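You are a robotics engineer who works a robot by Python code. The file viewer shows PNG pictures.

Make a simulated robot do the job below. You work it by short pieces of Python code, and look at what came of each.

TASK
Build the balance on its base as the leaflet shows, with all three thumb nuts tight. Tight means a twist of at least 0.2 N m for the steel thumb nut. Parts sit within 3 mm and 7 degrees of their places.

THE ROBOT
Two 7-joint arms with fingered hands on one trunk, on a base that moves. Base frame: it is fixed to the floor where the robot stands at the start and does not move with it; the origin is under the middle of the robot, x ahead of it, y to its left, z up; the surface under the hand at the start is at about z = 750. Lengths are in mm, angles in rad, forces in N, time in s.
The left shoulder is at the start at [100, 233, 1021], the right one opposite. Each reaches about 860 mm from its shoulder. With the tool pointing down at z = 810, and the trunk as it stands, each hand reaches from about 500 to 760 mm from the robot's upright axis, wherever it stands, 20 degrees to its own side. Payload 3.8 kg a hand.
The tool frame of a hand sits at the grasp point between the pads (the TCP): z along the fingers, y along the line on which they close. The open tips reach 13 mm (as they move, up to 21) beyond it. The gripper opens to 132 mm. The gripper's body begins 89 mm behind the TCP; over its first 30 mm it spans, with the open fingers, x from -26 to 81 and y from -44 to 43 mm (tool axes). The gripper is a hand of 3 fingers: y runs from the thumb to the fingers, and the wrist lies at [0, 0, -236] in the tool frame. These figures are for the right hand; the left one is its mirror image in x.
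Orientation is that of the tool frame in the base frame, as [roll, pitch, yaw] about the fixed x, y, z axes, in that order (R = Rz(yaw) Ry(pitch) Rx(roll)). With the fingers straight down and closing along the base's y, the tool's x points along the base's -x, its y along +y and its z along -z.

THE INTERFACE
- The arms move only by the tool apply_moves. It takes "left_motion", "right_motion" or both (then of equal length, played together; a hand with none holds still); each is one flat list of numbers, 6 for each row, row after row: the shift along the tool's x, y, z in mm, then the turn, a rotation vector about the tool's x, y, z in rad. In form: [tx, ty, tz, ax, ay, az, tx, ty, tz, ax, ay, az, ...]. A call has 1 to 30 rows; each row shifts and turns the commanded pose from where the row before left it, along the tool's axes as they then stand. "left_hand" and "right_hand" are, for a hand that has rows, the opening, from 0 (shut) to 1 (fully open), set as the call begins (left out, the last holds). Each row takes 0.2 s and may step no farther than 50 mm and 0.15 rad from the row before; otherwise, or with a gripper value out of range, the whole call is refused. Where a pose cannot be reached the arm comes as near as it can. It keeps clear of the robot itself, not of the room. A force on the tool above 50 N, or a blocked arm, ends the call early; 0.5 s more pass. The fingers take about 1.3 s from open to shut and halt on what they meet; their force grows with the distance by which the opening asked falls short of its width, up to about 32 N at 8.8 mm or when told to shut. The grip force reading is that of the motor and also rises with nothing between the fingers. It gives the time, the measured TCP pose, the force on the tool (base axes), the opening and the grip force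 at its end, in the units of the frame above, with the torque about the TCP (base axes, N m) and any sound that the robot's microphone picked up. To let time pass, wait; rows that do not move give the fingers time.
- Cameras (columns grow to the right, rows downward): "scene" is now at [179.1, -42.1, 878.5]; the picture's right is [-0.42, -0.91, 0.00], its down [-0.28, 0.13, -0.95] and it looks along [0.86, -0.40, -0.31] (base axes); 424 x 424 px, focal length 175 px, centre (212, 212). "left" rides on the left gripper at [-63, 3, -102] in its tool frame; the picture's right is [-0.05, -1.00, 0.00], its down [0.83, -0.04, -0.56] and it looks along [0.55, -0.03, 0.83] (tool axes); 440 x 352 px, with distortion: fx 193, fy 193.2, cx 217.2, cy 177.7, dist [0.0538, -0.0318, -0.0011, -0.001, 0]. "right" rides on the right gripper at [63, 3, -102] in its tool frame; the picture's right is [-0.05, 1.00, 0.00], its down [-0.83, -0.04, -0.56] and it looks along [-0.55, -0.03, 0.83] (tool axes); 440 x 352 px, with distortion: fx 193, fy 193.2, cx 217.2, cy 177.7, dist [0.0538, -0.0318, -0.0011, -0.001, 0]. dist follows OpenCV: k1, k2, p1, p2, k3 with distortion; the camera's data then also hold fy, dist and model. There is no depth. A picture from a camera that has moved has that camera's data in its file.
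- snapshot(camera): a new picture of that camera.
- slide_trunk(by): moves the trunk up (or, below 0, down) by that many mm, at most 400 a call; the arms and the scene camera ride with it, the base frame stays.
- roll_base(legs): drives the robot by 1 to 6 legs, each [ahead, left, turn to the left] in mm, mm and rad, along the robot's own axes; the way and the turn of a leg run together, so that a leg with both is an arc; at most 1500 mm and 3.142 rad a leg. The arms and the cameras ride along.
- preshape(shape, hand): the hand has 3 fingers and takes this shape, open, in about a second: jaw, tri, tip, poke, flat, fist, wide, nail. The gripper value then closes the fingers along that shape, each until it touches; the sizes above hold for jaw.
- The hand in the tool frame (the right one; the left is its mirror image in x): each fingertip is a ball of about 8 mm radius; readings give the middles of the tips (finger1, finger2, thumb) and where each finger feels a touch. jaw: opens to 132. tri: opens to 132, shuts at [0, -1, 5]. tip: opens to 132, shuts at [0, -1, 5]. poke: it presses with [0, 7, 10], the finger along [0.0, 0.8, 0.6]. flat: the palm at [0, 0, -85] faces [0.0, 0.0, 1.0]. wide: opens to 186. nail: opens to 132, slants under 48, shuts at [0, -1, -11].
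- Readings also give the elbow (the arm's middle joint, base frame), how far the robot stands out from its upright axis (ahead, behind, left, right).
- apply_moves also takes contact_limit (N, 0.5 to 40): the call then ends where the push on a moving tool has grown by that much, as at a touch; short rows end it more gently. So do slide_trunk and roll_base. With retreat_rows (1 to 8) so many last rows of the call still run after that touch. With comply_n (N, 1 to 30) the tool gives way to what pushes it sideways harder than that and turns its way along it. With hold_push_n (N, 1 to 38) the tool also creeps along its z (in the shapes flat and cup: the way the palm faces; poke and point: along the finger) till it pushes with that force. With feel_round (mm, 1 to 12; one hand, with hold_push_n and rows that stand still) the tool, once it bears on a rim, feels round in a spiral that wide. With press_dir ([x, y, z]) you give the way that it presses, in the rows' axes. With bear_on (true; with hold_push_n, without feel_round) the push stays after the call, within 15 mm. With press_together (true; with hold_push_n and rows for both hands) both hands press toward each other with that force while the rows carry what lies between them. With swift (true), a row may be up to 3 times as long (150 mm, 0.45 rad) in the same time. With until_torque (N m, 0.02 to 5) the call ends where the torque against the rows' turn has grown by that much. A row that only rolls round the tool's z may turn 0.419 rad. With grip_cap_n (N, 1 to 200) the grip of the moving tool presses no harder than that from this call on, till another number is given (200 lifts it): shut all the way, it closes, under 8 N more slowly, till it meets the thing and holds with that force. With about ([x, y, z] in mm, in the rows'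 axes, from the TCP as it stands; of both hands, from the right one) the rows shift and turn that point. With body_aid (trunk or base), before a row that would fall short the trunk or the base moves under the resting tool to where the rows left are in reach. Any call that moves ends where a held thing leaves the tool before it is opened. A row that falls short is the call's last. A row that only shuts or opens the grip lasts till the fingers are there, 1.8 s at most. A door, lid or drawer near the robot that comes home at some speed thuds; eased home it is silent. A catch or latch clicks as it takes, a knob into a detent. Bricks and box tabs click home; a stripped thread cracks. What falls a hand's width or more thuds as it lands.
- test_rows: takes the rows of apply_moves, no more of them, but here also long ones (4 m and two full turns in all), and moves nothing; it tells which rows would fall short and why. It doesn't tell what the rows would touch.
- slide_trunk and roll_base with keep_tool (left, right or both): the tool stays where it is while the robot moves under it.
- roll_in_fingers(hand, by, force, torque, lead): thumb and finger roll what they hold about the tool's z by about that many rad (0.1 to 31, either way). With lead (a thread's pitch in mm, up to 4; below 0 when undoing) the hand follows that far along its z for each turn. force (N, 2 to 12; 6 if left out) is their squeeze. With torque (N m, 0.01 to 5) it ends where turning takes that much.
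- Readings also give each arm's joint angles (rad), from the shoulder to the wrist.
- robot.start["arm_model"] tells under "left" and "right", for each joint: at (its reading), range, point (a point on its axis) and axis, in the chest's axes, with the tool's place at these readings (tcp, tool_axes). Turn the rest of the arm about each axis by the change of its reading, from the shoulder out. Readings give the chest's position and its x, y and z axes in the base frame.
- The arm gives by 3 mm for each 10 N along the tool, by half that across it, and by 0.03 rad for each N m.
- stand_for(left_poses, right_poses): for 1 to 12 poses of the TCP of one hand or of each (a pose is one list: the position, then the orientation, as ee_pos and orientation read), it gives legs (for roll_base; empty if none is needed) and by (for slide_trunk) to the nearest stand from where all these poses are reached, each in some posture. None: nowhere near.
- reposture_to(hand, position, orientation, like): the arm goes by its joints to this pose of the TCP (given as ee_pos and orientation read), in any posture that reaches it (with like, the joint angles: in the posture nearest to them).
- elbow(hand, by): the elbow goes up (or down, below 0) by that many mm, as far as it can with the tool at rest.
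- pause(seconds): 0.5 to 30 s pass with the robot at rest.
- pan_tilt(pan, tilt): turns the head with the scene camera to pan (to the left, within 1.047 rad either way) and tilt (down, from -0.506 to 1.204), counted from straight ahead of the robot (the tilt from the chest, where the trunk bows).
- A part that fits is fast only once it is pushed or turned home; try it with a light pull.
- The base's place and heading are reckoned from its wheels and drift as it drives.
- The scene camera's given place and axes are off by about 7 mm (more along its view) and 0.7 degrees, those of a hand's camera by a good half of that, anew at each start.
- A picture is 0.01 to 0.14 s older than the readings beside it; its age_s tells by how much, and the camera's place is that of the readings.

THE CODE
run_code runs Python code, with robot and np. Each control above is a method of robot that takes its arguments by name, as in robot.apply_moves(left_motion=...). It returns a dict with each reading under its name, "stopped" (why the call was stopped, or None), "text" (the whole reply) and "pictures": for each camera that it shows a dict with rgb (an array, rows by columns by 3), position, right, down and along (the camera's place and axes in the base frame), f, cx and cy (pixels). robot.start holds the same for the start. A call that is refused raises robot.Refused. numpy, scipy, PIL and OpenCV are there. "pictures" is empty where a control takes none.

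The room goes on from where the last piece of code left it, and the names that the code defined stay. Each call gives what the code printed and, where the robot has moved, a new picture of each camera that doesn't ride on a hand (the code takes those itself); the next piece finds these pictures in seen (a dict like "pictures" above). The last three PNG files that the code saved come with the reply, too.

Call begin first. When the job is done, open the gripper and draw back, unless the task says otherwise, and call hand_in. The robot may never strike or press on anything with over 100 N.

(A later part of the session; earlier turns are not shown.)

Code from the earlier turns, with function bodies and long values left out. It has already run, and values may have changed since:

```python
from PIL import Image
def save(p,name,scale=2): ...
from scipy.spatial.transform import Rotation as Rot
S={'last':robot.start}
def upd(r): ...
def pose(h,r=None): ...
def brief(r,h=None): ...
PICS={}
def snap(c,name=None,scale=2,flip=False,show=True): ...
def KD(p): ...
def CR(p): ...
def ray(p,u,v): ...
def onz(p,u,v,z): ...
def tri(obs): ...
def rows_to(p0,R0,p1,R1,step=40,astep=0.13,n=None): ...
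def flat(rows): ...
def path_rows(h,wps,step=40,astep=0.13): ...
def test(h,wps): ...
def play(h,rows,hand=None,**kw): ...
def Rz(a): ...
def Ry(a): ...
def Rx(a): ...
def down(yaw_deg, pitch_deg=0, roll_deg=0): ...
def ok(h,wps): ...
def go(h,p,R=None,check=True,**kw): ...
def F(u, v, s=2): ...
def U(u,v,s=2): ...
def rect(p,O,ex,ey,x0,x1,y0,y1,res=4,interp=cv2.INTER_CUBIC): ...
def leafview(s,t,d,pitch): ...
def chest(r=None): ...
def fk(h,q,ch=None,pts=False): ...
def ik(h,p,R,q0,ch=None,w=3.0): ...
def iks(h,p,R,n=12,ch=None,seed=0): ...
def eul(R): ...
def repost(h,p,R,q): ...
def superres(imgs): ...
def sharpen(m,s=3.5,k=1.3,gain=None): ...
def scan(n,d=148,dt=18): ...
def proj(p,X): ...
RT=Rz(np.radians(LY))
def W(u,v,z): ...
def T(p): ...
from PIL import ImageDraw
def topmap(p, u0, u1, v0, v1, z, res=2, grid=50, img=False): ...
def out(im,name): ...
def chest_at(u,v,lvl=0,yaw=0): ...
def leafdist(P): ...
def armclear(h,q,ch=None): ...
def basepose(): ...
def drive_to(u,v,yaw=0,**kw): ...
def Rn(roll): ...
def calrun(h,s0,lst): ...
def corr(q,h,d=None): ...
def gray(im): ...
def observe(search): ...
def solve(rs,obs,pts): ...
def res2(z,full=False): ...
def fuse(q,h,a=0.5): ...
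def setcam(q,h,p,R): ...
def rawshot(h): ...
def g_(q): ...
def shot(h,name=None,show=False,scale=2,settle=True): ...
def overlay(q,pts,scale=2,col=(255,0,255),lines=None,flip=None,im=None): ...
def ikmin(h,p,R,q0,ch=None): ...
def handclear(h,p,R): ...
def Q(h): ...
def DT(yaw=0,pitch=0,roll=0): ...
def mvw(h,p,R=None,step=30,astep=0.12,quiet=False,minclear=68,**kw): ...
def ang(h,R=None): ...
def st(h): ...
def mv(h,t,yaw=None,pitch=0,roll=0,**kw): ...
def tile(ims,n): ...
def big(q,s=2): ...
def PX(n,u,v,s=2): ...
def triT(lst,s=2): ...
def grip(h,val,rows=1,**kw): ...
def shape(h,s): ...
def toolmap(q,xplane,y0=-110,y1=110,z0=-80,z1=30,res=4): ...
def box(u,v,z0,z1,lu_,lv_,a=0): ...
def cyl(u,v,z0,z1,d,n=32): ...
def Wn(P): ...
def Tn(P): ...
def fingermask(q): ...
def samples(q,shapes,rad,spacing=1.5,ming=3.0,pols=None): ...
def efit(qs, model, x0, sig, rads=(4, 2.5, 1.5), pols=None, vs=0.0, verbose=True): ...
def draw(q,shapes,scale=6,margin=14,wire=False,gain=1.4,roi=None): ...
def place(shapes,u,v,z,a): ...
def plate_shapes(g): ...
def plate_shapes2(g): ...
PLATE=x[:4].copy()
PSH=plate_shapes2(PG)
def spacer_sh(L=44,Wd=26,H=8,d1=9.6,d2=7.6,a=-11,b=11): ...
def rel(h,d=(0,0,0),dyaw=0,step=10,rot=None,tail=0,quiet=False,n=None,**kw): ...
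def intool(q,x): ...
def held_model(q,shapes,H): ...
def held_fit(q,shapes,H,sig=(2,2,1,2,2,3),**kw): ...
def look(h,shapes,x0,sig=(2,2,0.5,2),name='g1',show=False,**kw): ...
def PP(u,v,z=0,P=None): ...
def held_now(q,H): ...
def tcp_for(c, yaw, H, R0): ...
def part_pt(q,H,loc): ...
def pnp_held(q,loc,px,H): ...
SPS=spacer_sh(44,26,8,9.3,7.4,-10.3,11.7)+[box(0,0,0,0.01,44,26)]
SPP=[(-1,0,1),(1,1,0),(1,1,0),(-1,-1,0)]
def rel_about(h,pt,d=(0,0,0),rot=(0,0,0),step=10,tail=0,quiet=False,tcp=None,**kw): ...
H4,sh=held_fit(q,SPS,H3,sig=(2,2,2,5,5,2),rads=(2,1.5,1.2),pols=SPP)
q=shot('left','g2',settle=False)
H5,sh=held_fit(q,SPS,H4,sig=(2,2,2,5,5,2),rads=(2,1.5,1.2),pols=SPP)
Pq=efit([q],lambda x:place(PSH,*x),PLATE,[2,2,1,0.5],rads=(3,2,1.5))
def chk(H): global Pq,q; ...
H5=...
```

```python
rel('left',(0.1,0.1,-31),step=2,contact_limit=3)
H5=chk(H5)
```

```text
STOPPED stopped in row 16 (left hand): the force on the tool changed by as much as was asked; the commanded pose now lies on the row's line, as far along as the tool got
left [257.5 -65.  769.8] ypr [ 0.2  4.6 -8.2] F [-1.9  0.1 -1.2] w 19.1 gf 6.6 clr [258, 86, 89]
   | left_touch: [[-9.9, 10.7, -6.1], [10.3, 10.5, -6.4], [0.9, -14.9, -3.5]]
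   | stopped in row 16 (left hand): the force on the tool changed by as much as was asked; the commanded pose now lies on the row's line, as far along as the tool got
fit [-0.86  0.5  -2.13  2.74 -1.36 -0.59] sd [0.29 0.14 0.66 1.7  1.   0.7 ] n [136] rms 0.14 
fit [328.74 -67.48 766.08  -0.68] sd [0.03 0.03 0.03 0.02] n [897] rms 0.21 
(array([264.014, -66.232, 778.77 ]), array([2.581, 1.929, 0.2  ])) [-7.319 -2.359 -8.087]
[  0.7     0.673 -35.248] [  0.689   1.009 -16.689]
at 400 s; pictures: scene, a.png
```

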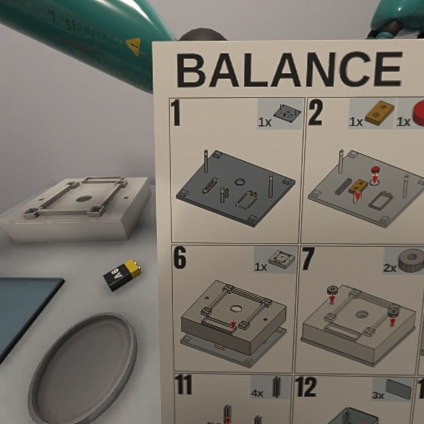

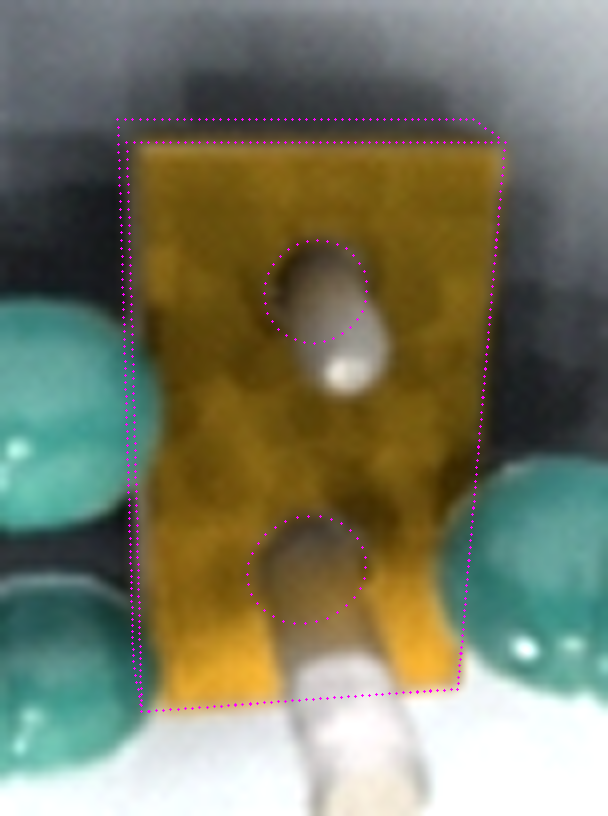

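```python
rel('left',(-0.8,-0.5,-2.5),step=1,contact_limit=3)
grip('left',32/132); st('left')
rel('left',(0,0,60),step=10)
mv('left',(290,-66,850),0)
q=shot('left','g2',show=True)
Pq=efit([q],lambda x:place(PSH,*x),PLATE,[2,2,1,0.5],rads=(3,2,1.5))
x=efit([q],lambda x:place(SPS,*x),[*PP(-65.7,0,8,Pq),Pq[3]],[2,2,2,3],pols=SPP); print(x[:3]-PP(-65.7,0,8,Pq))
```

```text
left [257.7 -63.4 768.2] ypr [ 0.2  4.6 -8.2] F [-1.  -0.1  0.4] w 19.0 gf 7.1 clr [258, 86, 90]
   | left_touch: [[-10.3, 11.2, -6.7], [11.0, 10.3, -6.6], [0.9, -15.6, -3.2]]
left [256.9 -65.1 767.4] ypr [ 0.1  4.6 -7.9] F [-0.1 -1.   1.4] w 32.7 gf 0.0 clr [257, 86, 89]
   | left_touch: [[-10.6, 43.5, -10.0], -, -]
left [256.8 -65.6 828.4] ypr [ 0.2  4.6 -8.1] F [ 0.1 -0.9 -0.3] w 32.4 gf 0.1 clr [276, 103, 93]
left [289.4 -66.  851.1] ypr [-0.  -0.2 -0.2] F [ 0.1 -0.3  0.1] w 32.4 gf 0.1 clr [258, 155, 140]
fit [328.1  -66.89 766.88  -0.64] sd [0.04 0.05 0.1  0.03] n [637] rms 0.20 
fit [261.56 -66.32 771.99  -0.85] sd [0.31 0.07 0.64 0.34] n [178] rms 0.20 
[-0.838 -0.161 -2.886]
at 406 s; pictures: scene, g2.png
```

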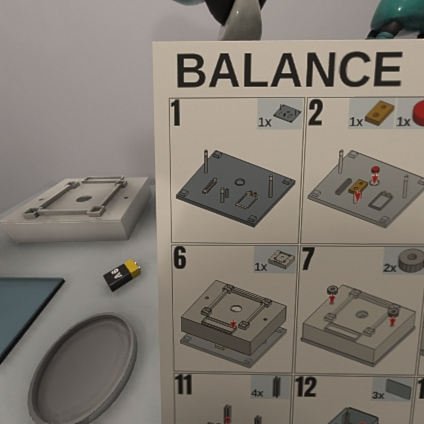

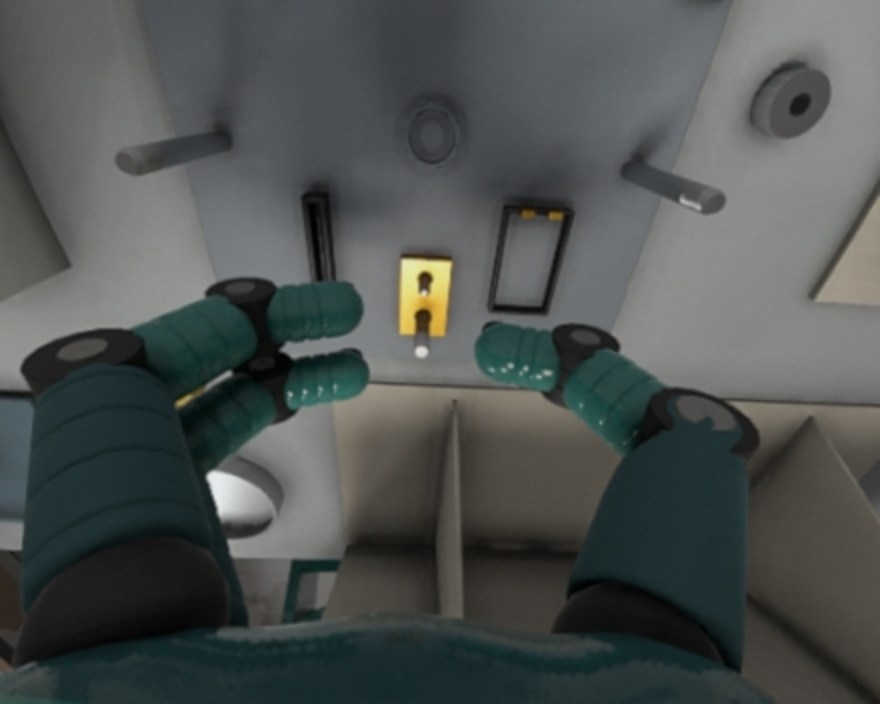

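```python
mv('left',(290,0,900),0); mv('left',(280,230,950),0)
shape('right','nail'); grip('right',25/132)
mv('right',(400,-166,880),30)
print(test('right',[(W(458.6,-166,746),DT(30))]))
mv('right',(456,-166,790),30)
STS=[cyl(0,0,-6,0,17.8)]; STP=[(-1,2,2)]
q,x,t=look('right',STS,[458.6,-166.1,757.3,0],sig=(2,2,0.3,0.01),pols=STP,show=True); print(Q('right'),q['tips'])
```

```text
left [290.6  -0.7 898.6] ypr [-0.   0.1 -0.3] F [ 0.  -0.2 -0.6] w 32.4 gf 0.1 clr [306, 189, 142]
left [280.1 230.5 950.4] ypr [-0.2 -0.2  0. ] F [ 0.  -0.1  0.2] w 32.4 gf 0.0 clr [354, 320, 268]
right [ 398.9 -167.2  880.9] ypr [30.1 -0.3 -0. ] F [ 0.4  0.7 -0.2] w 24.7 gf 0.1 clr [132, 138, 251]
every row is in reach
right fingertips at the last pose, as now bent (base frame): [[610.0, -546.0, 757.0], [633.0, -539.0, 757.0], [632.0, -583.0, 758.0]]
right [ 458.1 -164.9  789.2] ypr [30.2 -0.1 -0. ] F [-0.2  0.6 -0.3] w 24.7 gf 0.1 clr [89, 98, 311]
fit [ 458.54 -165.53  757.35    0.  ] sd [0.14 0.11 0.24 0.01] n [49] rms 0.13 
  tcp [ 458.1 -165.8  789.5] part-tcp [  0.43   0.26 -32.19] yaw [30.17  0.   -0.11]
[ 1.688  0.546 -1.386  0.819  1.562 -1.36  -1.468] [[ 11.5  21.8 -10.4]
 [-11.2  20.7 -10.7]
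 [ -0.5 -20.1 -11.6]]
at 416 s; pictures: scene, g1.png
```

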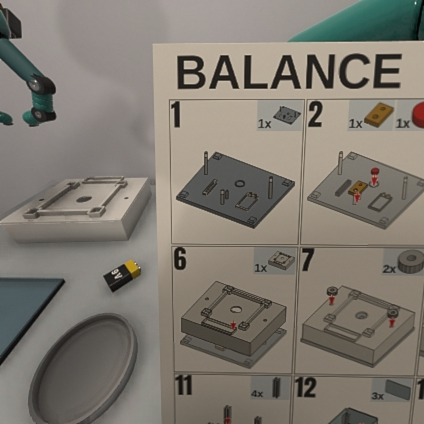

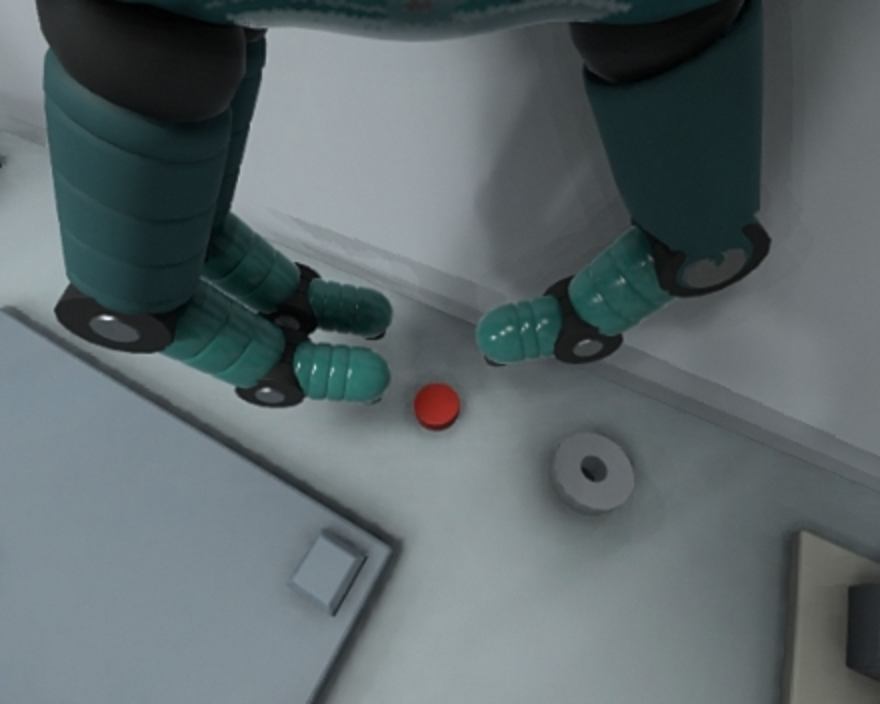

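```python
yd=np.array([-0.5,0.866,0])
tg=x[:3]-2*yd
mv('right',(tg[0],tg[1],754),30,step=8,minclear=60,contact_limit=3)
q,x,t=look('right',STS,x,sig=(2,2,0.3,0.01),pols=STP)
tg=x[:3]-2*yd; rel('right',(tg[0]-t[0],tg[1]-t[1],-3),step=3,contact_limit=3)
r=upd(robot.apply_moves(right_motion=[0.]*6*6,hold_push_n=3)); st('right')
r=upd(robot.apply_moves(right_motion=[0.]*6*8,right_hand=0,hold_push_n=3,grip_cap_n=4)); st('right'); print(r['right_fingertips'])
q,x,t=look('right',STS,x,sig=(3,3,0.3,0.01),pols=STP); HELD=intool(q,x); print(HELD[0]); a1=draw(q,place(STS,*x),8,25)
rel('right',(0,0,5),step=3,tail=4)
q=shot('right','g2'); st('right'); H2,sh=held_fit(q,STS,HELD,sig=(2,2,2,5,5,.01),pols=STP); out(tile([a1,draw(q,sh,8,25)],2),'a')
```

```text
right [ 458.9 -167.6  754.3] ypr [29.6  0.2 -0.1] F [-0.5 -0.   0.1] w 24.7 gf 0.0 clr [70, 80, 312]
fit [ 458.78 -166.5   757.41    0.  ] sd [0.15 0.11 0.23 0.01] n [57] rms 0.14 
  tcp [ 458.9 -168.3  753.9] part-tcp [-0.17  1.77  3.54] yaw [29.65  0.05 -0.1 ]
right [ 459.1 -168.3  752.1] ypr [29.7  0.1  0. ] F [-1.4  0.7  0.2] w 24.7 gf 0.1 clr [68, 79, 313]
right [ 459.8 -167.5  746.6] ypr [29.7  0.2  0. ] F [-0.2  0.2  0.9] w 24.9 gf 0.1 clr [66, 76, 313]
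   | right_touch: [-, [-11.4, 17.4, -3.4], [0.1, -21.1, -3.1]]
right [ 459.9 -167.3  746.7] ypr [29.6  0.2  0. ] F [-0.6  0.5  3. ] w 9.4 gf 4.2 clr [66, 76, 313]
   | right_touch: [[8.9, 9.3, -5.6], [-8.8, 7.8, -5.8], [0.0, -8.1, -10.5]]
[[12.3, 13.0, -11.7], [-12.7, 11.3, -11.0], [0.4, -13.7, -11.2]]
fit [ 458.51 -166.22  757.41    0.  ] sd [0.24 0.19 0.25 0.01] n [20] rms 0.08 
  tcp [ 459.1 -167.4  746.5] part-tcp [-0.6   1.15 10.94] yaw [29.6   0.1  -0.03]
[ -0.063   1.296 -10.942]
right [ 460.1 -168.5  750.8] ypr [29.7  0.1 -0.1] F [-0.2 -0.  -0.1] w 9.3 gf 3.6 clr [68, 78, 313]
   | right_touch: [[7.0, 7.0, -7.0], [-7.2, 6.0, -6.7], [-0.1, -6.4, -11.1]]
right [ 460.1 -168.4  750.7] ypr [29.7  0.1 -0.1] F [-0.2 -0.4  0.2] w 9.3 gf 4.0 clr [68, 78, 313]
   | right_touch: [[7.1, 6.5, -7.6], [-6.9, 6.5, -6.7], [1.0, -6.8, -11.2]]
fit [ 1.13 -1.55  0.06  0.44 -1.09  0.  ] sd [0.83 0.53 1.35 4.07 3.72 0.01] n [25] rms 0.19
at 425 s; pictures: scene, a.png
```

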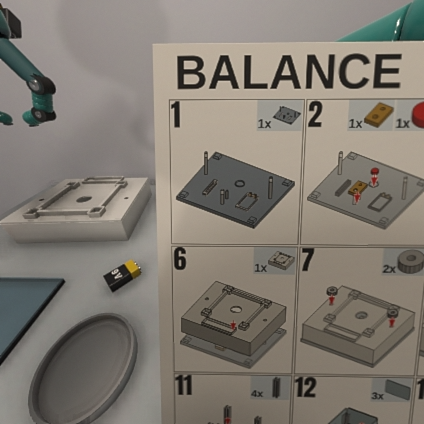

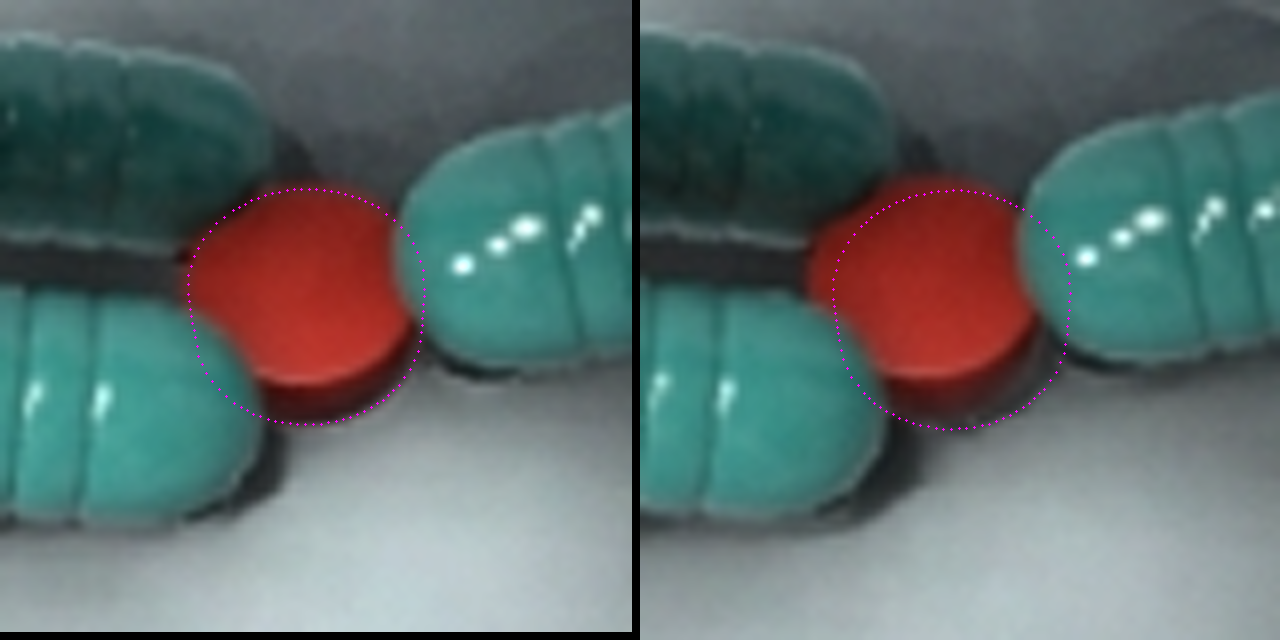

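```python
HELD=(np.array([0.1,1.9,-10.6]),HELD[1])
rel('right',(0,0,26),step=8,quiet=True)
c=PP(8,0,6+13); R=pose('right')[1]; mvw('right',W(*c)-R@HELD[0],R,step=18,minclear=62)
c=PP(8,0,6+5.5); mvw('right',W(*c)-R@HELD[0],R,step=5)
def plate_fit(q,sh=None,**kw): return efit([q],lambda x:place(sh or PSH,*x),PLATE,[2,2,1,0.5],rads=(3,2,1.5),**kw)
q=shot('right','g2'); Pq=plate_fit(q); c,_=held_now(q,HELD); print(c-PP(8,0,6,Pq))
out(draw(q,held_model(q,STS,HELD)(np.zeros(6))+place([cyl(8,0,2,2,20),cyl(8,0,2,2,24)],*Pq),8,25),'a')
```

```text
right [337.5 -67.2 776.9] ypr [29.6  0.4  0.1] F [ 0.1 -0.6  0.5] w 9.3 gf 3.8 clr [80, 89, 188]
   | right_touch: [[6.9, 6.4, -5.8], [-6.9, 6.5, -7.1], [1.1, -6.4, -10.5]]
right [338.5 -69.1 766.2] ypr [29.6  0.2 -0.2] F [ 1.  -1.2 -1.5] w 9.3 gf 3.5 clr [75, 84, 190]
   | right_touch: [[6.4, 7.0, -6.0], [-7.2, 5.9, -7.2], [0.5, -6.2, -11.3]]
fit [329.12 -67.21 766.2   -0.72] sd [0.02 0.02 0.03 0.01] n [1008] rms 0.21 
[ 0.004 -0.371  4.091]
at 432 s; pictures: scene, a.png
```

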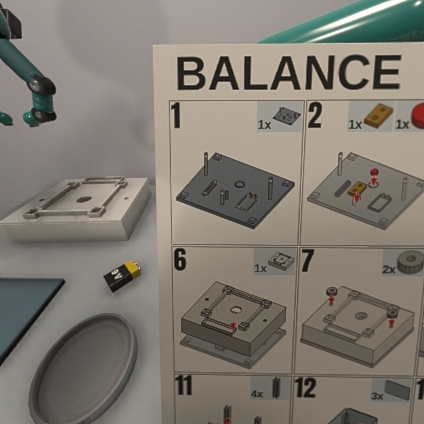

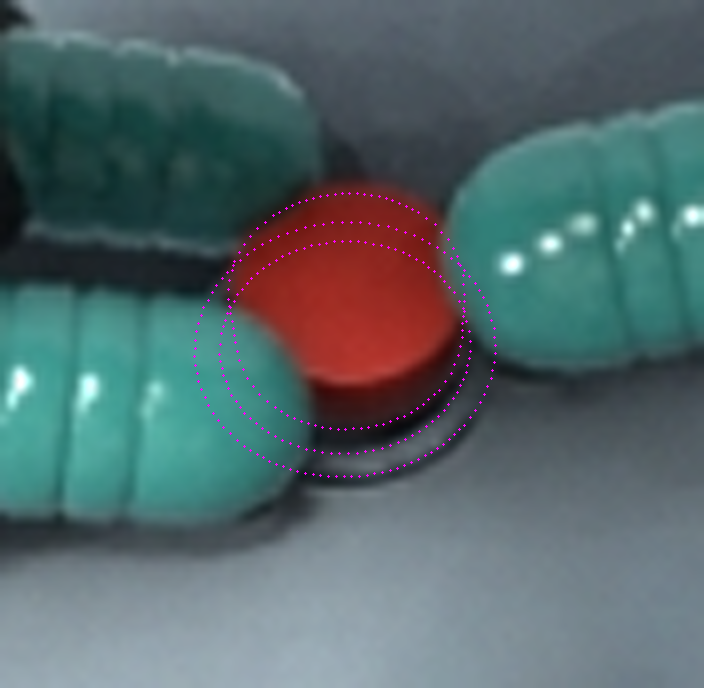

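```python
rel('right',(-0.5,0.2,-6),step=1,contact_limit=2.5)
q=shot('right','g2'); Pq=plate_fit(q); c,_=held_now(q,HELD); print(c-PP(8,0,6,Pq))
a1=draw(q,held_model(q,STS,HELD)(np.zeros(6))+place([cyl(8,0,2,2,20),cyl(8,0,2,2,24)],*Pq),8,25)
grip('right',24/132); rel('right',(0,0,25),step=8)
q=shot('right','g2'); Pq=plate_fit(q); x=efit([q],lambda x:place(STS,*x),[*PP(8,0,6,Pq),0],[2,2,2,.01],pols=STP); print(x[:3]-PP(8,0,6,Pq))
out(tile([a1,draw(q,place(STS,*x),8,25)],2),'a')
```

```text
STOPPED stopped in row 6 (right hand): the force on the tool changed by as much as was asked; the commanded pose now lies on the row's line, as far along as the tool got
right [337.4 -69.7 762.2] ypr [29.6  0.2 -0.2] F [ 0.7 -0.6  0.1] w 9.6 gf 4.2 clr [74, 82, 189]
   | right_touch: [[6.7, 7.7, -5.5], [-7.1, 5.7, -8.1], [0.6, -6.4, -11.2]]
   | stopped in row 6 (right hand): the force on the tool changed by as much as was asked; the commanded pose now lies on the row's line, as far along as the tool got
fit [329.2  -67.92 764.67  -0.69] sd [0.02 0.02 0.03 0.01] n [1022] rms 0.21 
[-0.457 -0.219  2.423]
right [337.5 -69.7 789.2] ypr [29.6  0.2 -0.2] F [0.4 1.3 0.2] w 24.8 gf 0.0 clr [85, 94, 189]
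fit [328.51 -67.59 766.25  -0.75] sd [0.03 0.02 0.04 0.02] n [990] rms 0.21 
fit [336.29 -68.44 773.23   0.  ] sd [0.48 0.25 0.99 0.01] n [54] rms 0.25 
[-0.224 -0.744  0.974]
at 437 s; pictures: scene, a.png
```

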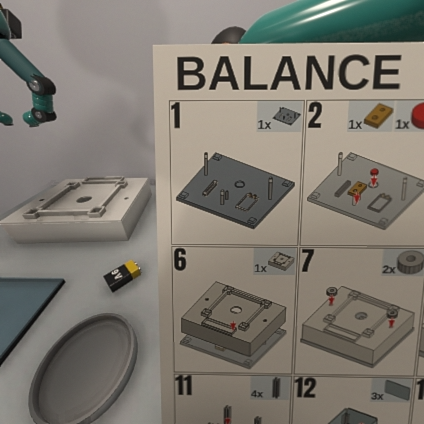

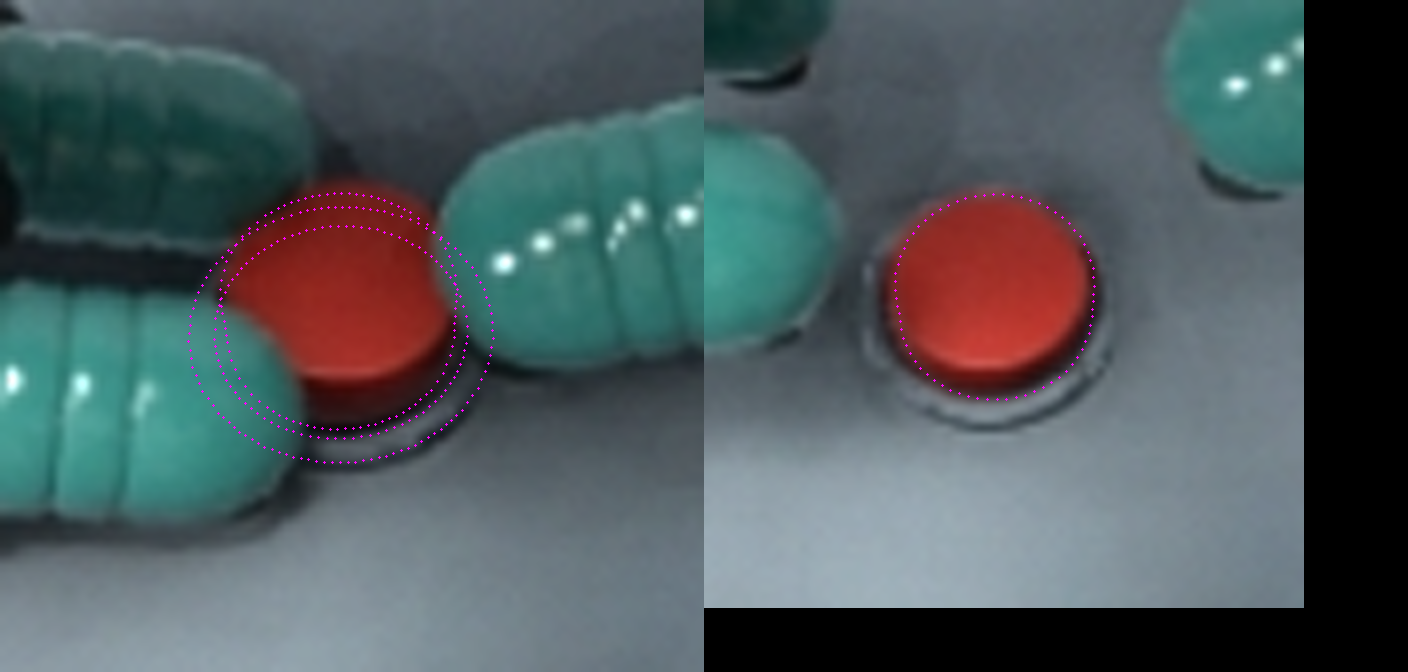

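```python
qs=[q]; Ps=[Pq]
rel('right',(0,0,55),step=20,quiet=True); shape('right','jaw'); grip('right',0.4)
for t,yaw,pit in [((330,-60,850),-70,20),((330,-75,850),90,20)]:
    mv('right',t,yaw,pit); q=shot('right'); qs.append(q); Ps.append(plate_fit(q))
def norm_to_plate(q,Pq):
    # shift the view so that the plate sits at PLATE
    q=dict(q); d=RT@(PLATE[:3]-Pq[:3]); Rr=Rz(np.radians(PLATE[3]-Pq[3])); c=W(*Pq[:3])
    q['position']=c+Rr@(q['position']-c)+d; q['tcp']=(c+Rr@(q['tcp'][0]-c)+d,Rr@q['tcp'][1])
    for k in('right','down','along'): q[k]=Rr@q[k]
    return q
qn=[norm_to_plate(a,b) for a,b in zip(qs,Ps)]
def place6(shapes,x):
    R=Rot.from_euler('xyz',[x[4],x[5],x[3]],degrees=True).as_matrix(); return [P@R.T+x[:3] for P in shapes]
STS=[cyl(0,0,-6,0,17.9),cyl(0,0,0,0,17.5)]; STP=[(-1,2,2),(-2,1,1)]
x=efit(qn,lambda x:place6(STS,x),[*PP(8,0,6),0,0,0],[2,2,2,.01,8,8],pols=STP,rads=(2,1.5,1.2)); print(x[:3]-PP(8,0,6))
out(tile([draw(q,place6(STS,x),9,14) for q in qn],3),'a')
```

```text
right [331.4 -60.  851.3] ypr [-69.6  19.8  -0.3] F [-0.2  0.8  0.4] w 53.4 gf 0.1 clr [108, 119, 164]
fit [328.22 -67.57 765.24  -0.76] sd [0.04 0.05 0.09 0.03] n [720] rms 0.19 
right [330.9 -75.5 851.5] ypr [89.9 19.8  0.2] F [-0.7  1.2 -0.3] w 53.4 gf 0.0 clr [121, 124, 181]
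fit [328.19 -68.26 766.21  -0.78] sd [0.04 0.07 0.1  0.04] n [635] rms 0.24 
fit [336.56 -67.37 771.89  -0.     0.04  -2.13] sd [0.1  0.07 0.11 0.01 0.93 1.62] n [100, 80, 84] rms 0.23 
[-0.38  -0.177  0.27 ]
at 453 s; pictures: scene, a.png
```

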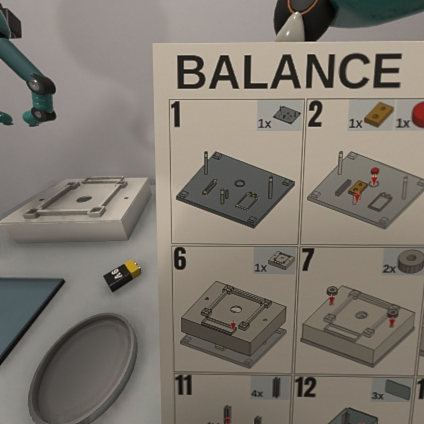

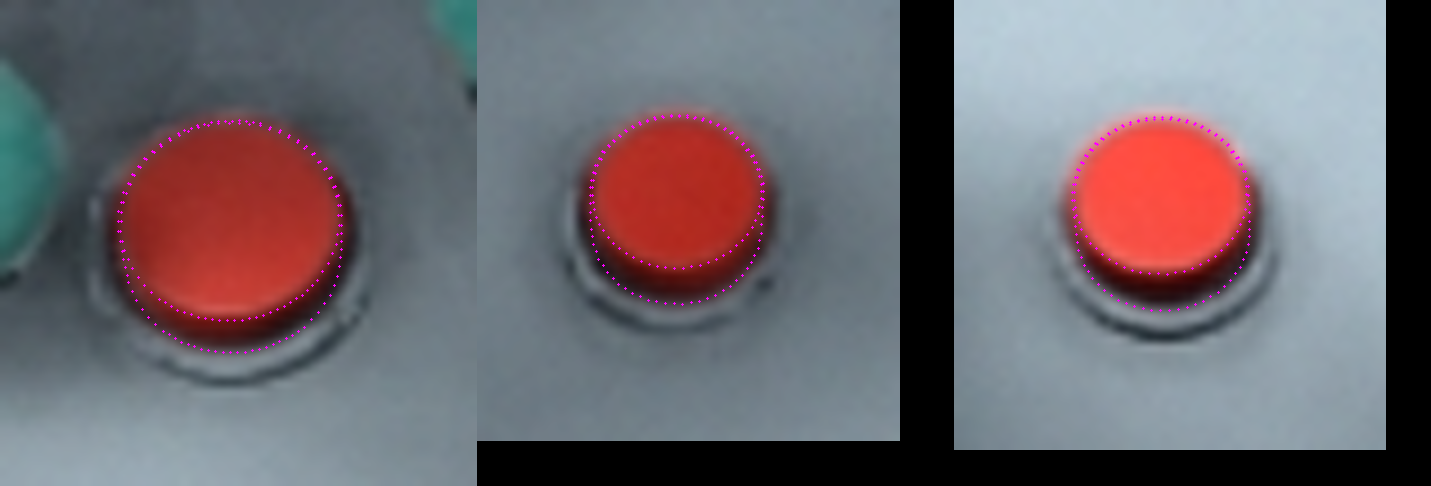

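```python
mv('right',(330,-150,920),0); mv('right',(330,-330,950),0)
shape('left','jaw'); grip('left',40/132)
mv('left',(200,120,860),0); q=shot('left','t1',show=True)
mv('left',(185,120,830),-42); q=shot('left','t2',show=True)
out(topmap(q,135,225,55,155,768,8,grid=10),'a')
```

```text
right [ 329.8 -149.6  920.4] ypr [-0.1  0.5  0.4] F [-0.4  0.1  0.2] w 53.4 gf 0.0 clr [186, 196, 181]
right [ 330.9 -330.8  947. ] ypr [ 0.1 -0.3  0. ] F [ 0.1 -0.5  0. ] w 53.4 gf 0.1 clr [221, 203, 185]
left [200.8 122.3 860.2] ypr [0.1 0.2 0. ] F [ 0.4 -0.7  0.8] w 40.9 gf 0.1 clr [345, 158, 132]
left [184.2 117.8 828.9] ypr [-42.3  -0.1  -0.1] F [-0.1 -0.  -0.4] w 40.9 gf 0.1 clr [344, 137, 124]
at 466 s; pictures: scene, t1.png, t2.png, a.png
```

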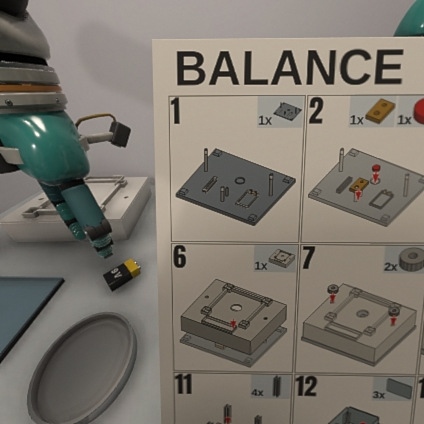

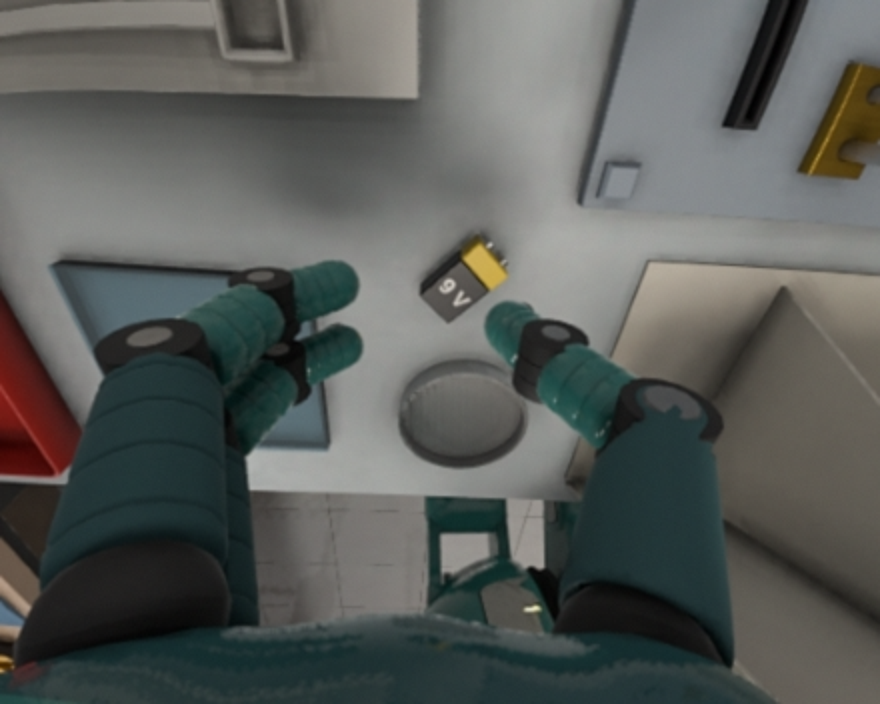

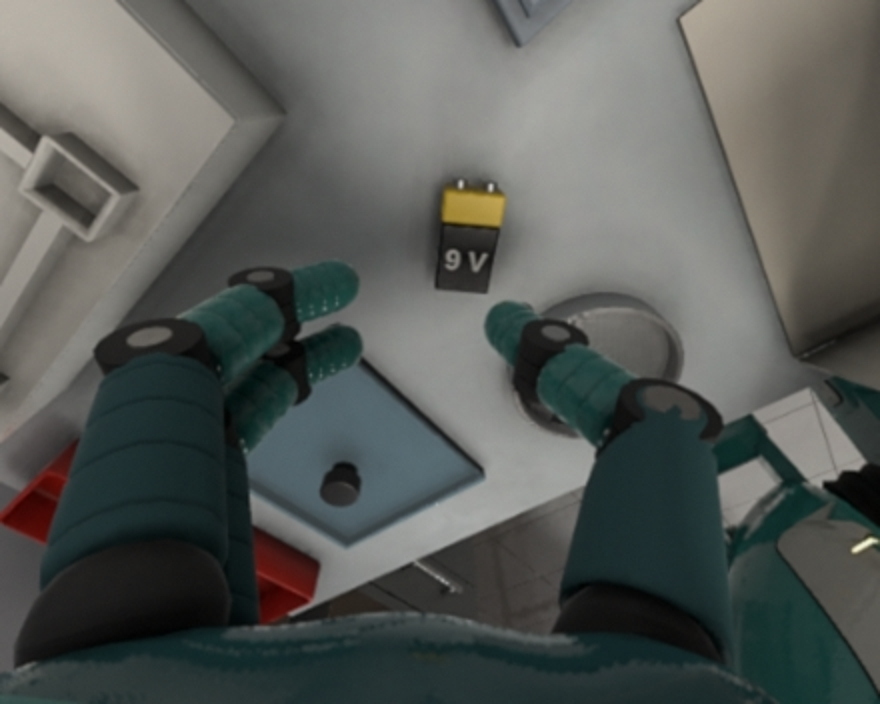

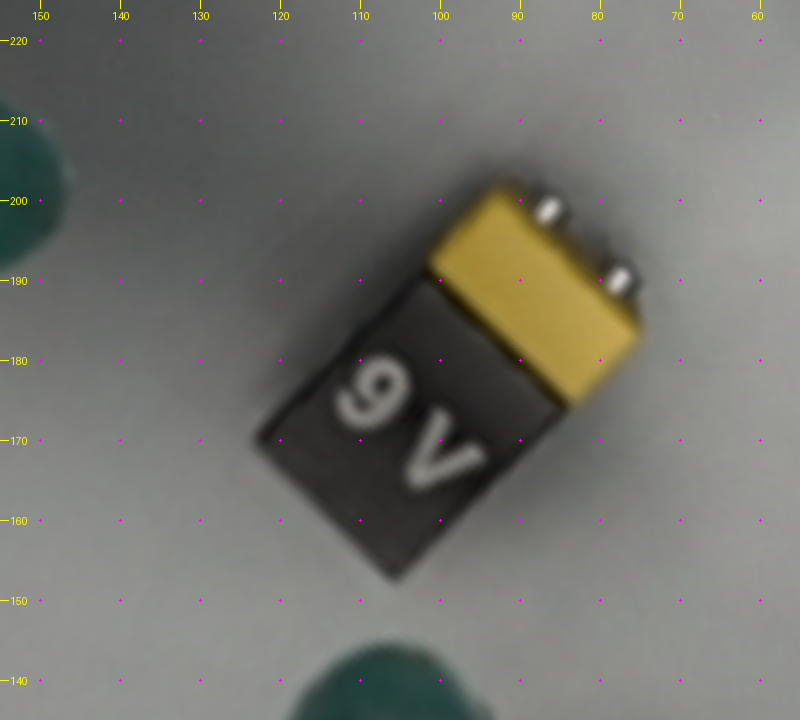

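```python
def bat_sh(L=44,Wd=26,H=17,y=12): return [box(0,0,-H,0,L,Wd),box(L/2-y/2,0,0,.01,y,Wd)]
x=efit([PICS['t1'],PICS['t2']],lambda x:place(bat_sh(*x[4:]),*x[:4]),[176.5,99,768,-45.5,44,26,17,12],[2,2,2,3,2,2,2,2],vs=0.4,rads=(3,2,1.5)); BAT=x[:4]; BS=bat_sh(*x[4:])
a1=draw(PICS['t2'],place(BS,*BAT),6)
def pmap(q,u0,u1,v0,v1,z,res=8,grid=5,P=None,gain=1.5):
    P=PLATE if P is None else P; Rr=RT@Rz(np.radians(P[3]))
    im=rect(q,W(*PP(0,0,z,P)),-Rr[:,1],Rr[:,0],-v1,-v0,u0,u1,res); im=Image.fromarray(np.clip(im*gain,0,255).astype(np.uint8)); d=ImageDraw.Draw(im)
    for u in np.arange(np.ceil(u0/grid)*grid,u1,grid):
        y=(u1-u)*res; d.text((2,y-5),'%g'%u,fill=(255,255,0))
        for v in np.arange(np.ceil(v0/grid)*grid,v1,grid):
            x=(v1-v)*res; d.point([(x,y),(x+1,y),(x-1,y),(x,y+1),(x,y-1)],fill=(255,0,255))
    for v in np.arange(np.ceil(v0/grid)*grid,v1,grid): d.text(((v1-v)*res-8,2),'%g'%v,fill=(255,255,0))
    return np.array(im)
out(tile([a1,pmap(PICS['b2'],-80,-10,-75,-30,5.1,gain=2),pmap(PICS['b3'],-80,-10,-75,-30,5.1,gain=2),pmap(PICS['b4'],-80,-10,35,70,8.3,gain=3)],4),'a')
```

```text
fit [175.75  99.64 767.08 -44.63  44.08  25.15  17.06  12.06] sd [0.48 0.25 1.16 0.21 0.32 0.21 0.66 0.14] n [119, 151] rms 0.20 [-0.1  0.2  0.2  0.1 -0.2 -0.2]
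at 466 s; pictures: a.png
```

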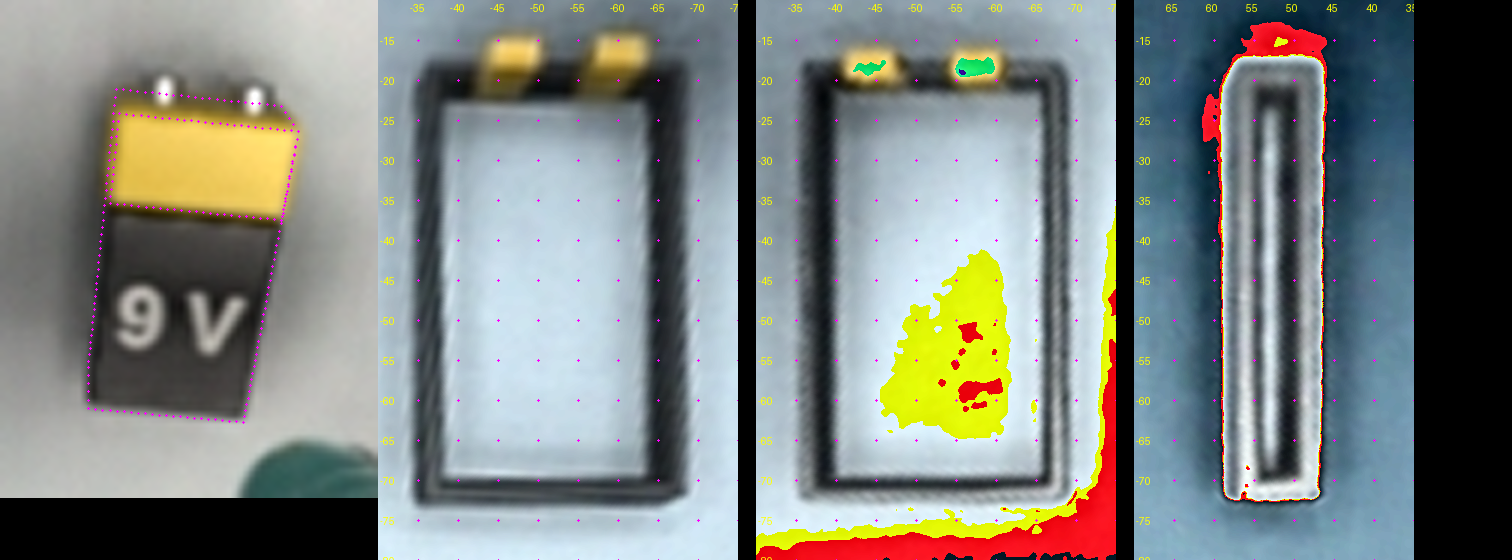

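```python
_pm=pmap
def pmap(*a,gain=1.5,**k): return _pm(*a,gain=float(gain),**k)
_dr=draw
def draw(*a,gain=1.4,**k): return _dr(*a,gain=float(gain),**k)
BS=bat_sh(44,25.4,17,12)
def align(h,shapes,x,off=(0,0),z=None,yawoff=0,pols=None,sig=(2,2,0.5,2),n=1,**kw):
    # put the TCP at part-local offset, at height z
    for i in range(n):
        q,x,t=look(h,shapes,x,sig=sig,pols=pols); tg=x[:3]+Rz(np.radians(x[3]))@np.array([*off,0.])
        dy=(x[3]+yawoff-ang(h,q['tcp'][1])[0]+180)%360-180
        rel(h,(tg[0]-t[0],tg[1]-t[1],0 if z is None else z-t[2]),dyaw=dy,step=6,**kw)
    return x
mv('left',(BAT[0]+1,BAT[1]-1,795),BAT[3])
x=align('left',BS,[*BAT[:2],768,BAT[3]],off=(1,0),z=768.8,contact_limit=3)
q,x,t=look('left',BS,x)
r=grip('left',0,grip_cap_n=7.5); r=grip('left',0,rows=2,grip_cap_n=12); st('left'); print(r['left_fingertips'])
q,x,t=look('left',BS,x); HELD=intool(q,x); print(HELD[0])
rel('left',(0,0,15),step=5)
q=shot('left','g2'); H2,sh=held_fit(q,BS,HELD); out(draw(q,sh,8),'a'); st('left')
```

```text
left [178.   97.7 794.9] ypr [-44.5  -0.    0.2] F [ 0.2 -0.3  0.7] w 40.9 gf 0.0 clr [334, 104, 102]
fit [177.02  99.13 768.11 -44.63] sd [0.11 0.11 0.28 0.2 ] n [178] rms 0.20 
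  tcp [177.7  97.7 795.7] part-tcp [ -0.65   1.38 -27.64] yaw [-44.53   0.15   0.18]
left [178.5  98.  768.4] ypr [-44.5   0.1   0.2] F [ 0.4 -0.1  0.8] w 40.9 gf 0.1 clr [330, 103, 103]
fit [177.27  99.4  768.37 -44.6 ] sd [0.09 0.1  0.23 0.17] n [209] rms 0.20 
  tcp [177.5  98.3 769.2] part-tcp [-0.21  1.07 -0.82] yaw [-44.55   0.06   0.2 ]
left [178.4  98.  768.5] ypr [-44.5   0.1   0.2] F [ 0.1 -0.2  0.2] w 21.7 gf 11.7 clr [330, 103, 103]
   | left_touch: [[-12.3, 12.2, 5.3], [11.1, 11.9, 4.8], [-0.3, -15.3, 4.0]]
[[-11.2, 17.8, 5.0], [12.5, 17.0, 5.4], [-0.3, -20.2, 4.6]]
fit [175.93  98.05 768.23 -43.89] sd [0.13 0.1  0.27 0.19] n [143] rms 0.21 
  tcp [177.5  98.3 769.2] part-tcp [-1.61 -0.3  -0.95] yaw [-44.55   0.06   0.21]
[ 0.938 -1.344  0.949]
left [176.3  97.2 782.6] ypr [-44.5   0.1   0.2] F [ 0.5  0.  -1.3] w 21.8 gf 11.9 clr [332, 101, 101]
   | left_touch: [[-11.9, 11.3, 5.0], [11.1, 12.1, 4.9], [0.4, -13.9, 3.5]]
fit [ 0.02 -0.01 -0.06 -0.57 -0.53  0.08] sd [0.17 0.07 0.33 0.81 0.35 0.21] n [139] rms 0.17 
left [176.5  97.3 782.3] ypr [-44.5   0.1   0.2] F [ 0.2 -0.1 -0.3] w 21.8 gf 11.9 clr [332, 101, 101]
   | left_touch: [[-12.0, 11.5, 5.1], [10.8, 11.9, 5.0], [-0.6, -14.2, 3.8]]
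at 473 s; pictures: scene, a.png
```

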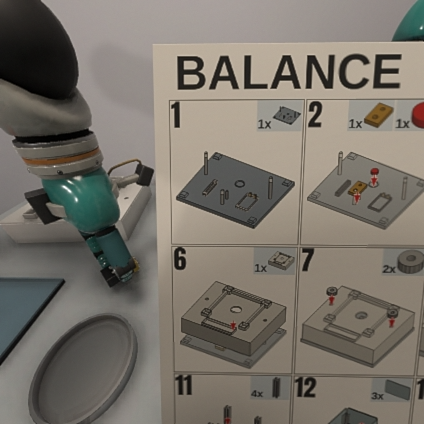

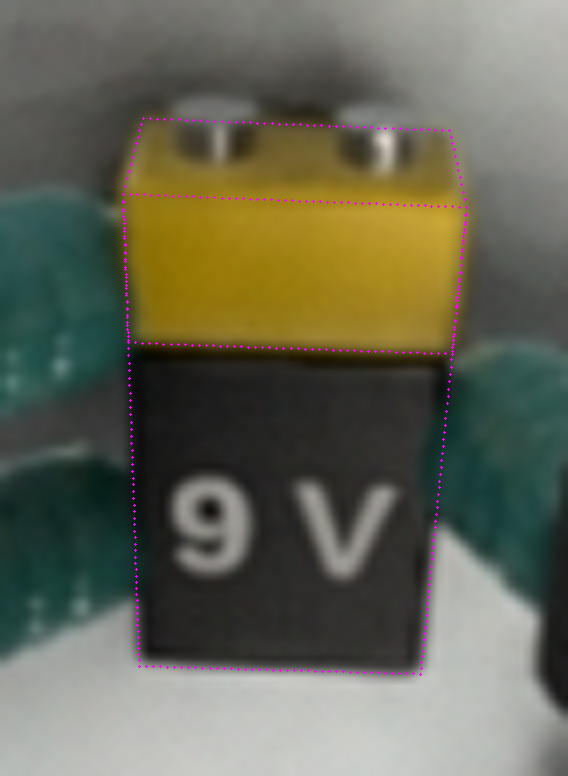

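```python
G={}
def measure(h,shapes,pols,tgt,ref,hsig=(1,1,0.5,1,1,1.5),pt=(0,0,0),refit=True,pic=True):
    # tgt(Pq)->(place,yaw) of the part's point pt when seated
    q=shot(h,'m'); G['q']=q
    if refit: H,sh=held_fit(q,shapes,G['H'],sig=hsig,pols=pols,rads=(2.5,1.5,1.2),verbose=False)
    else: H=G['H']; sh=held_model(q,shapes,H)(np.zeros(6))
    G['Hn']=H; Pq=ref(q); G['Pq']=Pq
    c,a=held_now(q,H); c=part_pt(q,H,pt); tc,ty=tgt(Pq); e=c-tc; ea=(a[2]-ty+180)%360-180
    print('  err',e.round(2),'yaw %.2f'%ea,'tilt',a[:2].round(1),'held',H[0].round(1),'F',(RT.T@np.array(S['last'][h+'_mean force'])).round(1)); G['sh']=sh; G['c']=c
    return e,ea
def servo(h,shapes,pols,tgt,ref,z,tol=0.35,atol=0.4,n=5,gain=0.85,**kw):
    for i in range(n):
        e,ea=measure(h,shapes,pols,tgt,ref,**kw)
        if np.hypot(*e[:2])<tol and abs(ea)<atol and abs(e[2]-z)<1.5: break
        if i<n-1: rel_about(h,G['c'],(-e[0]*gain,-e[1]*gain,z-e[2]),(0,0,-ea*gain if abs(ea)>atol*0.6 else 0),step=4,quiet=True,tcp=G['q']['tcp'],contact_limit=4)
    return e,ea
refP=lambda q:plate_fit(q,verbose=False)
G['H']=H2
mv('left',(215,130,870),-20,step=20)
p,R=tcp_for(PP(-46.7,-52,17+90),PLATE[3],G['H'],DT(0)); mvw('left',p,R,step=25)
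p,R=tcp_for(PP(-46.7,-52,17+16),PLATE[3],G['H'],DT(0)); mvw('left',p,R,step=12)
tgt=lambda P:(PP(-46.7,-52,17,P),P[3])
e,ea=servo('left',BS,None,tgt,refP,8)
out(draw(G['q'],G['sh']+place(PSH[1:2],*G['Pq']),6),'a')
```

```text
left [215.8 129.9 869.1] ypr [-20.3  -0.5   0. ] F [ 0.6 -0.3 -0.7] w 21.8 gf 12.4 clr [347, 175, 146]
   | left_touch: [[-12.7, 11.8, 5.5], [11.0, 12.0, 4.9], [-0.1, -14.1, 4.6]]
left [ 281.9 -115.9  875.7] ypr [-1.   0.2 -0. ] F [-0.6 -0.1 -0.7] w 21.8 gf 11.6 clr [235, 164, 132]
   | left_touch: [[-12.3, 12.3, 4.9], [10.5, 12.1, 5.1], [-0.5, -13.8, 3.9]]
left [ 284.1 -116.3  799.8] ypr [-1.2  0.2 -0. ] F [ 1.4 -0.1 -0.3] w 21.8 gf 12.4 clr [205, 123, 135]
   | left_touch: [[-12.3, 11.7, 4.3], [11.4, 11.5, 4.7], [0.1, -13.4, 3.9]]
  err [ 1.96  0.33 16.51] yaw -0.08 tilt [-0.3 -0.8] held [ 0.6 -1.3  0.5] F [-0.2  0.4 -0.8]
  err [ 0.8  -0.6   8.56] yaw -0.24 tilt [-0.2 -0.8] held [ 0.7 -1.4  0.6] F [ 0.   0.3 -0.6]
  err [-0.19 -0.58  7.37] yaw -0.22 tilt [-0.1 -0.8] held [ 0.7 -1.4  0.6] F [-0.1 -0.3 -0.6]
  err [0.69 0.79 8.07] yaw -0.32 tilt [-0.  -0.9] held [ 0.7 -1.5  0.6] F [-0.4  0.  -0.3]
  err [-0.4  -0.24  7.96] yaw -0.22 tilt [-0.2 -0.8] held [ 0.7 -1.4  0.6] F [ 0.2  0.1 -0.2]
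at 485 s; pictures: scene, a.png
```

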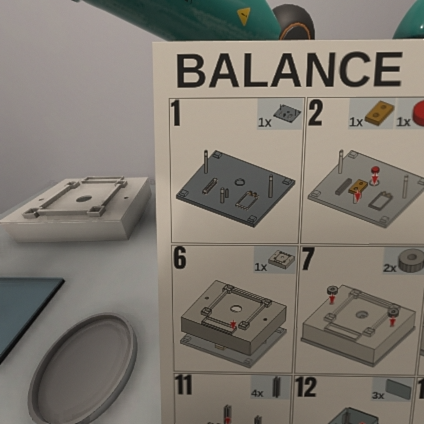

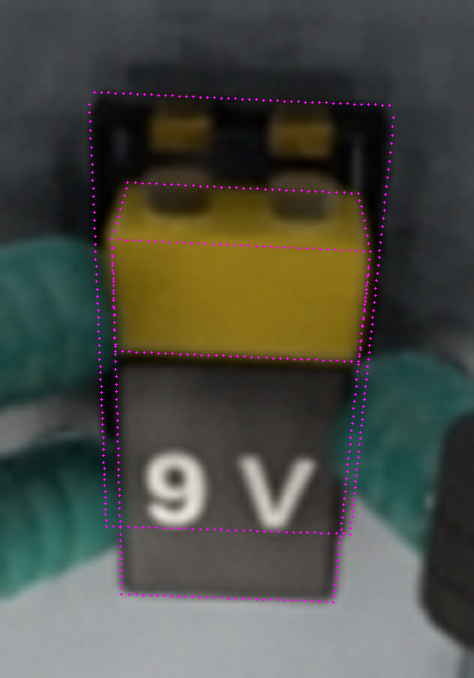

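```python
rel('left',(0.2,0.1,-11),step=1,contact_limit=3)
e,ea=measure('left',BS,None,tgt,refP)
out(draw(G['q'],G['sh']+place(PSH[1:2],*G['Pq']),6),'a')
```

```text
STOPPED stopped in row 12 (left hand): the force on the tool changed by as much as was asked; the commanded pose now lies on the row's line, as far along as the tool got
left [ 282.2 -117.4  781.8] ypr [-1.2  0.2 -0. ] F [ 0.2  0.3 -0.1] w 22.1 gf 11.9 clr [197, 113, 132]
   | left_touch: [[-12.5, 11.7, 5.1], [11.2, 12.1, 6.5], [0.6, -14.1, 4.1]]
   | stopped in row 12 (left hand): the force on the tool changed by as much as was asked; the commanded pose now lies on the row's line, as far along as the tool got
  err [-0.38 -0.   -0.78] yaw -0.04 tilt [ 0.3 -0.1] held [ 0.7 -1.6  0.6] F [0.1 0.2 0.5]
at 489 s; pictures: scene, a.png
```

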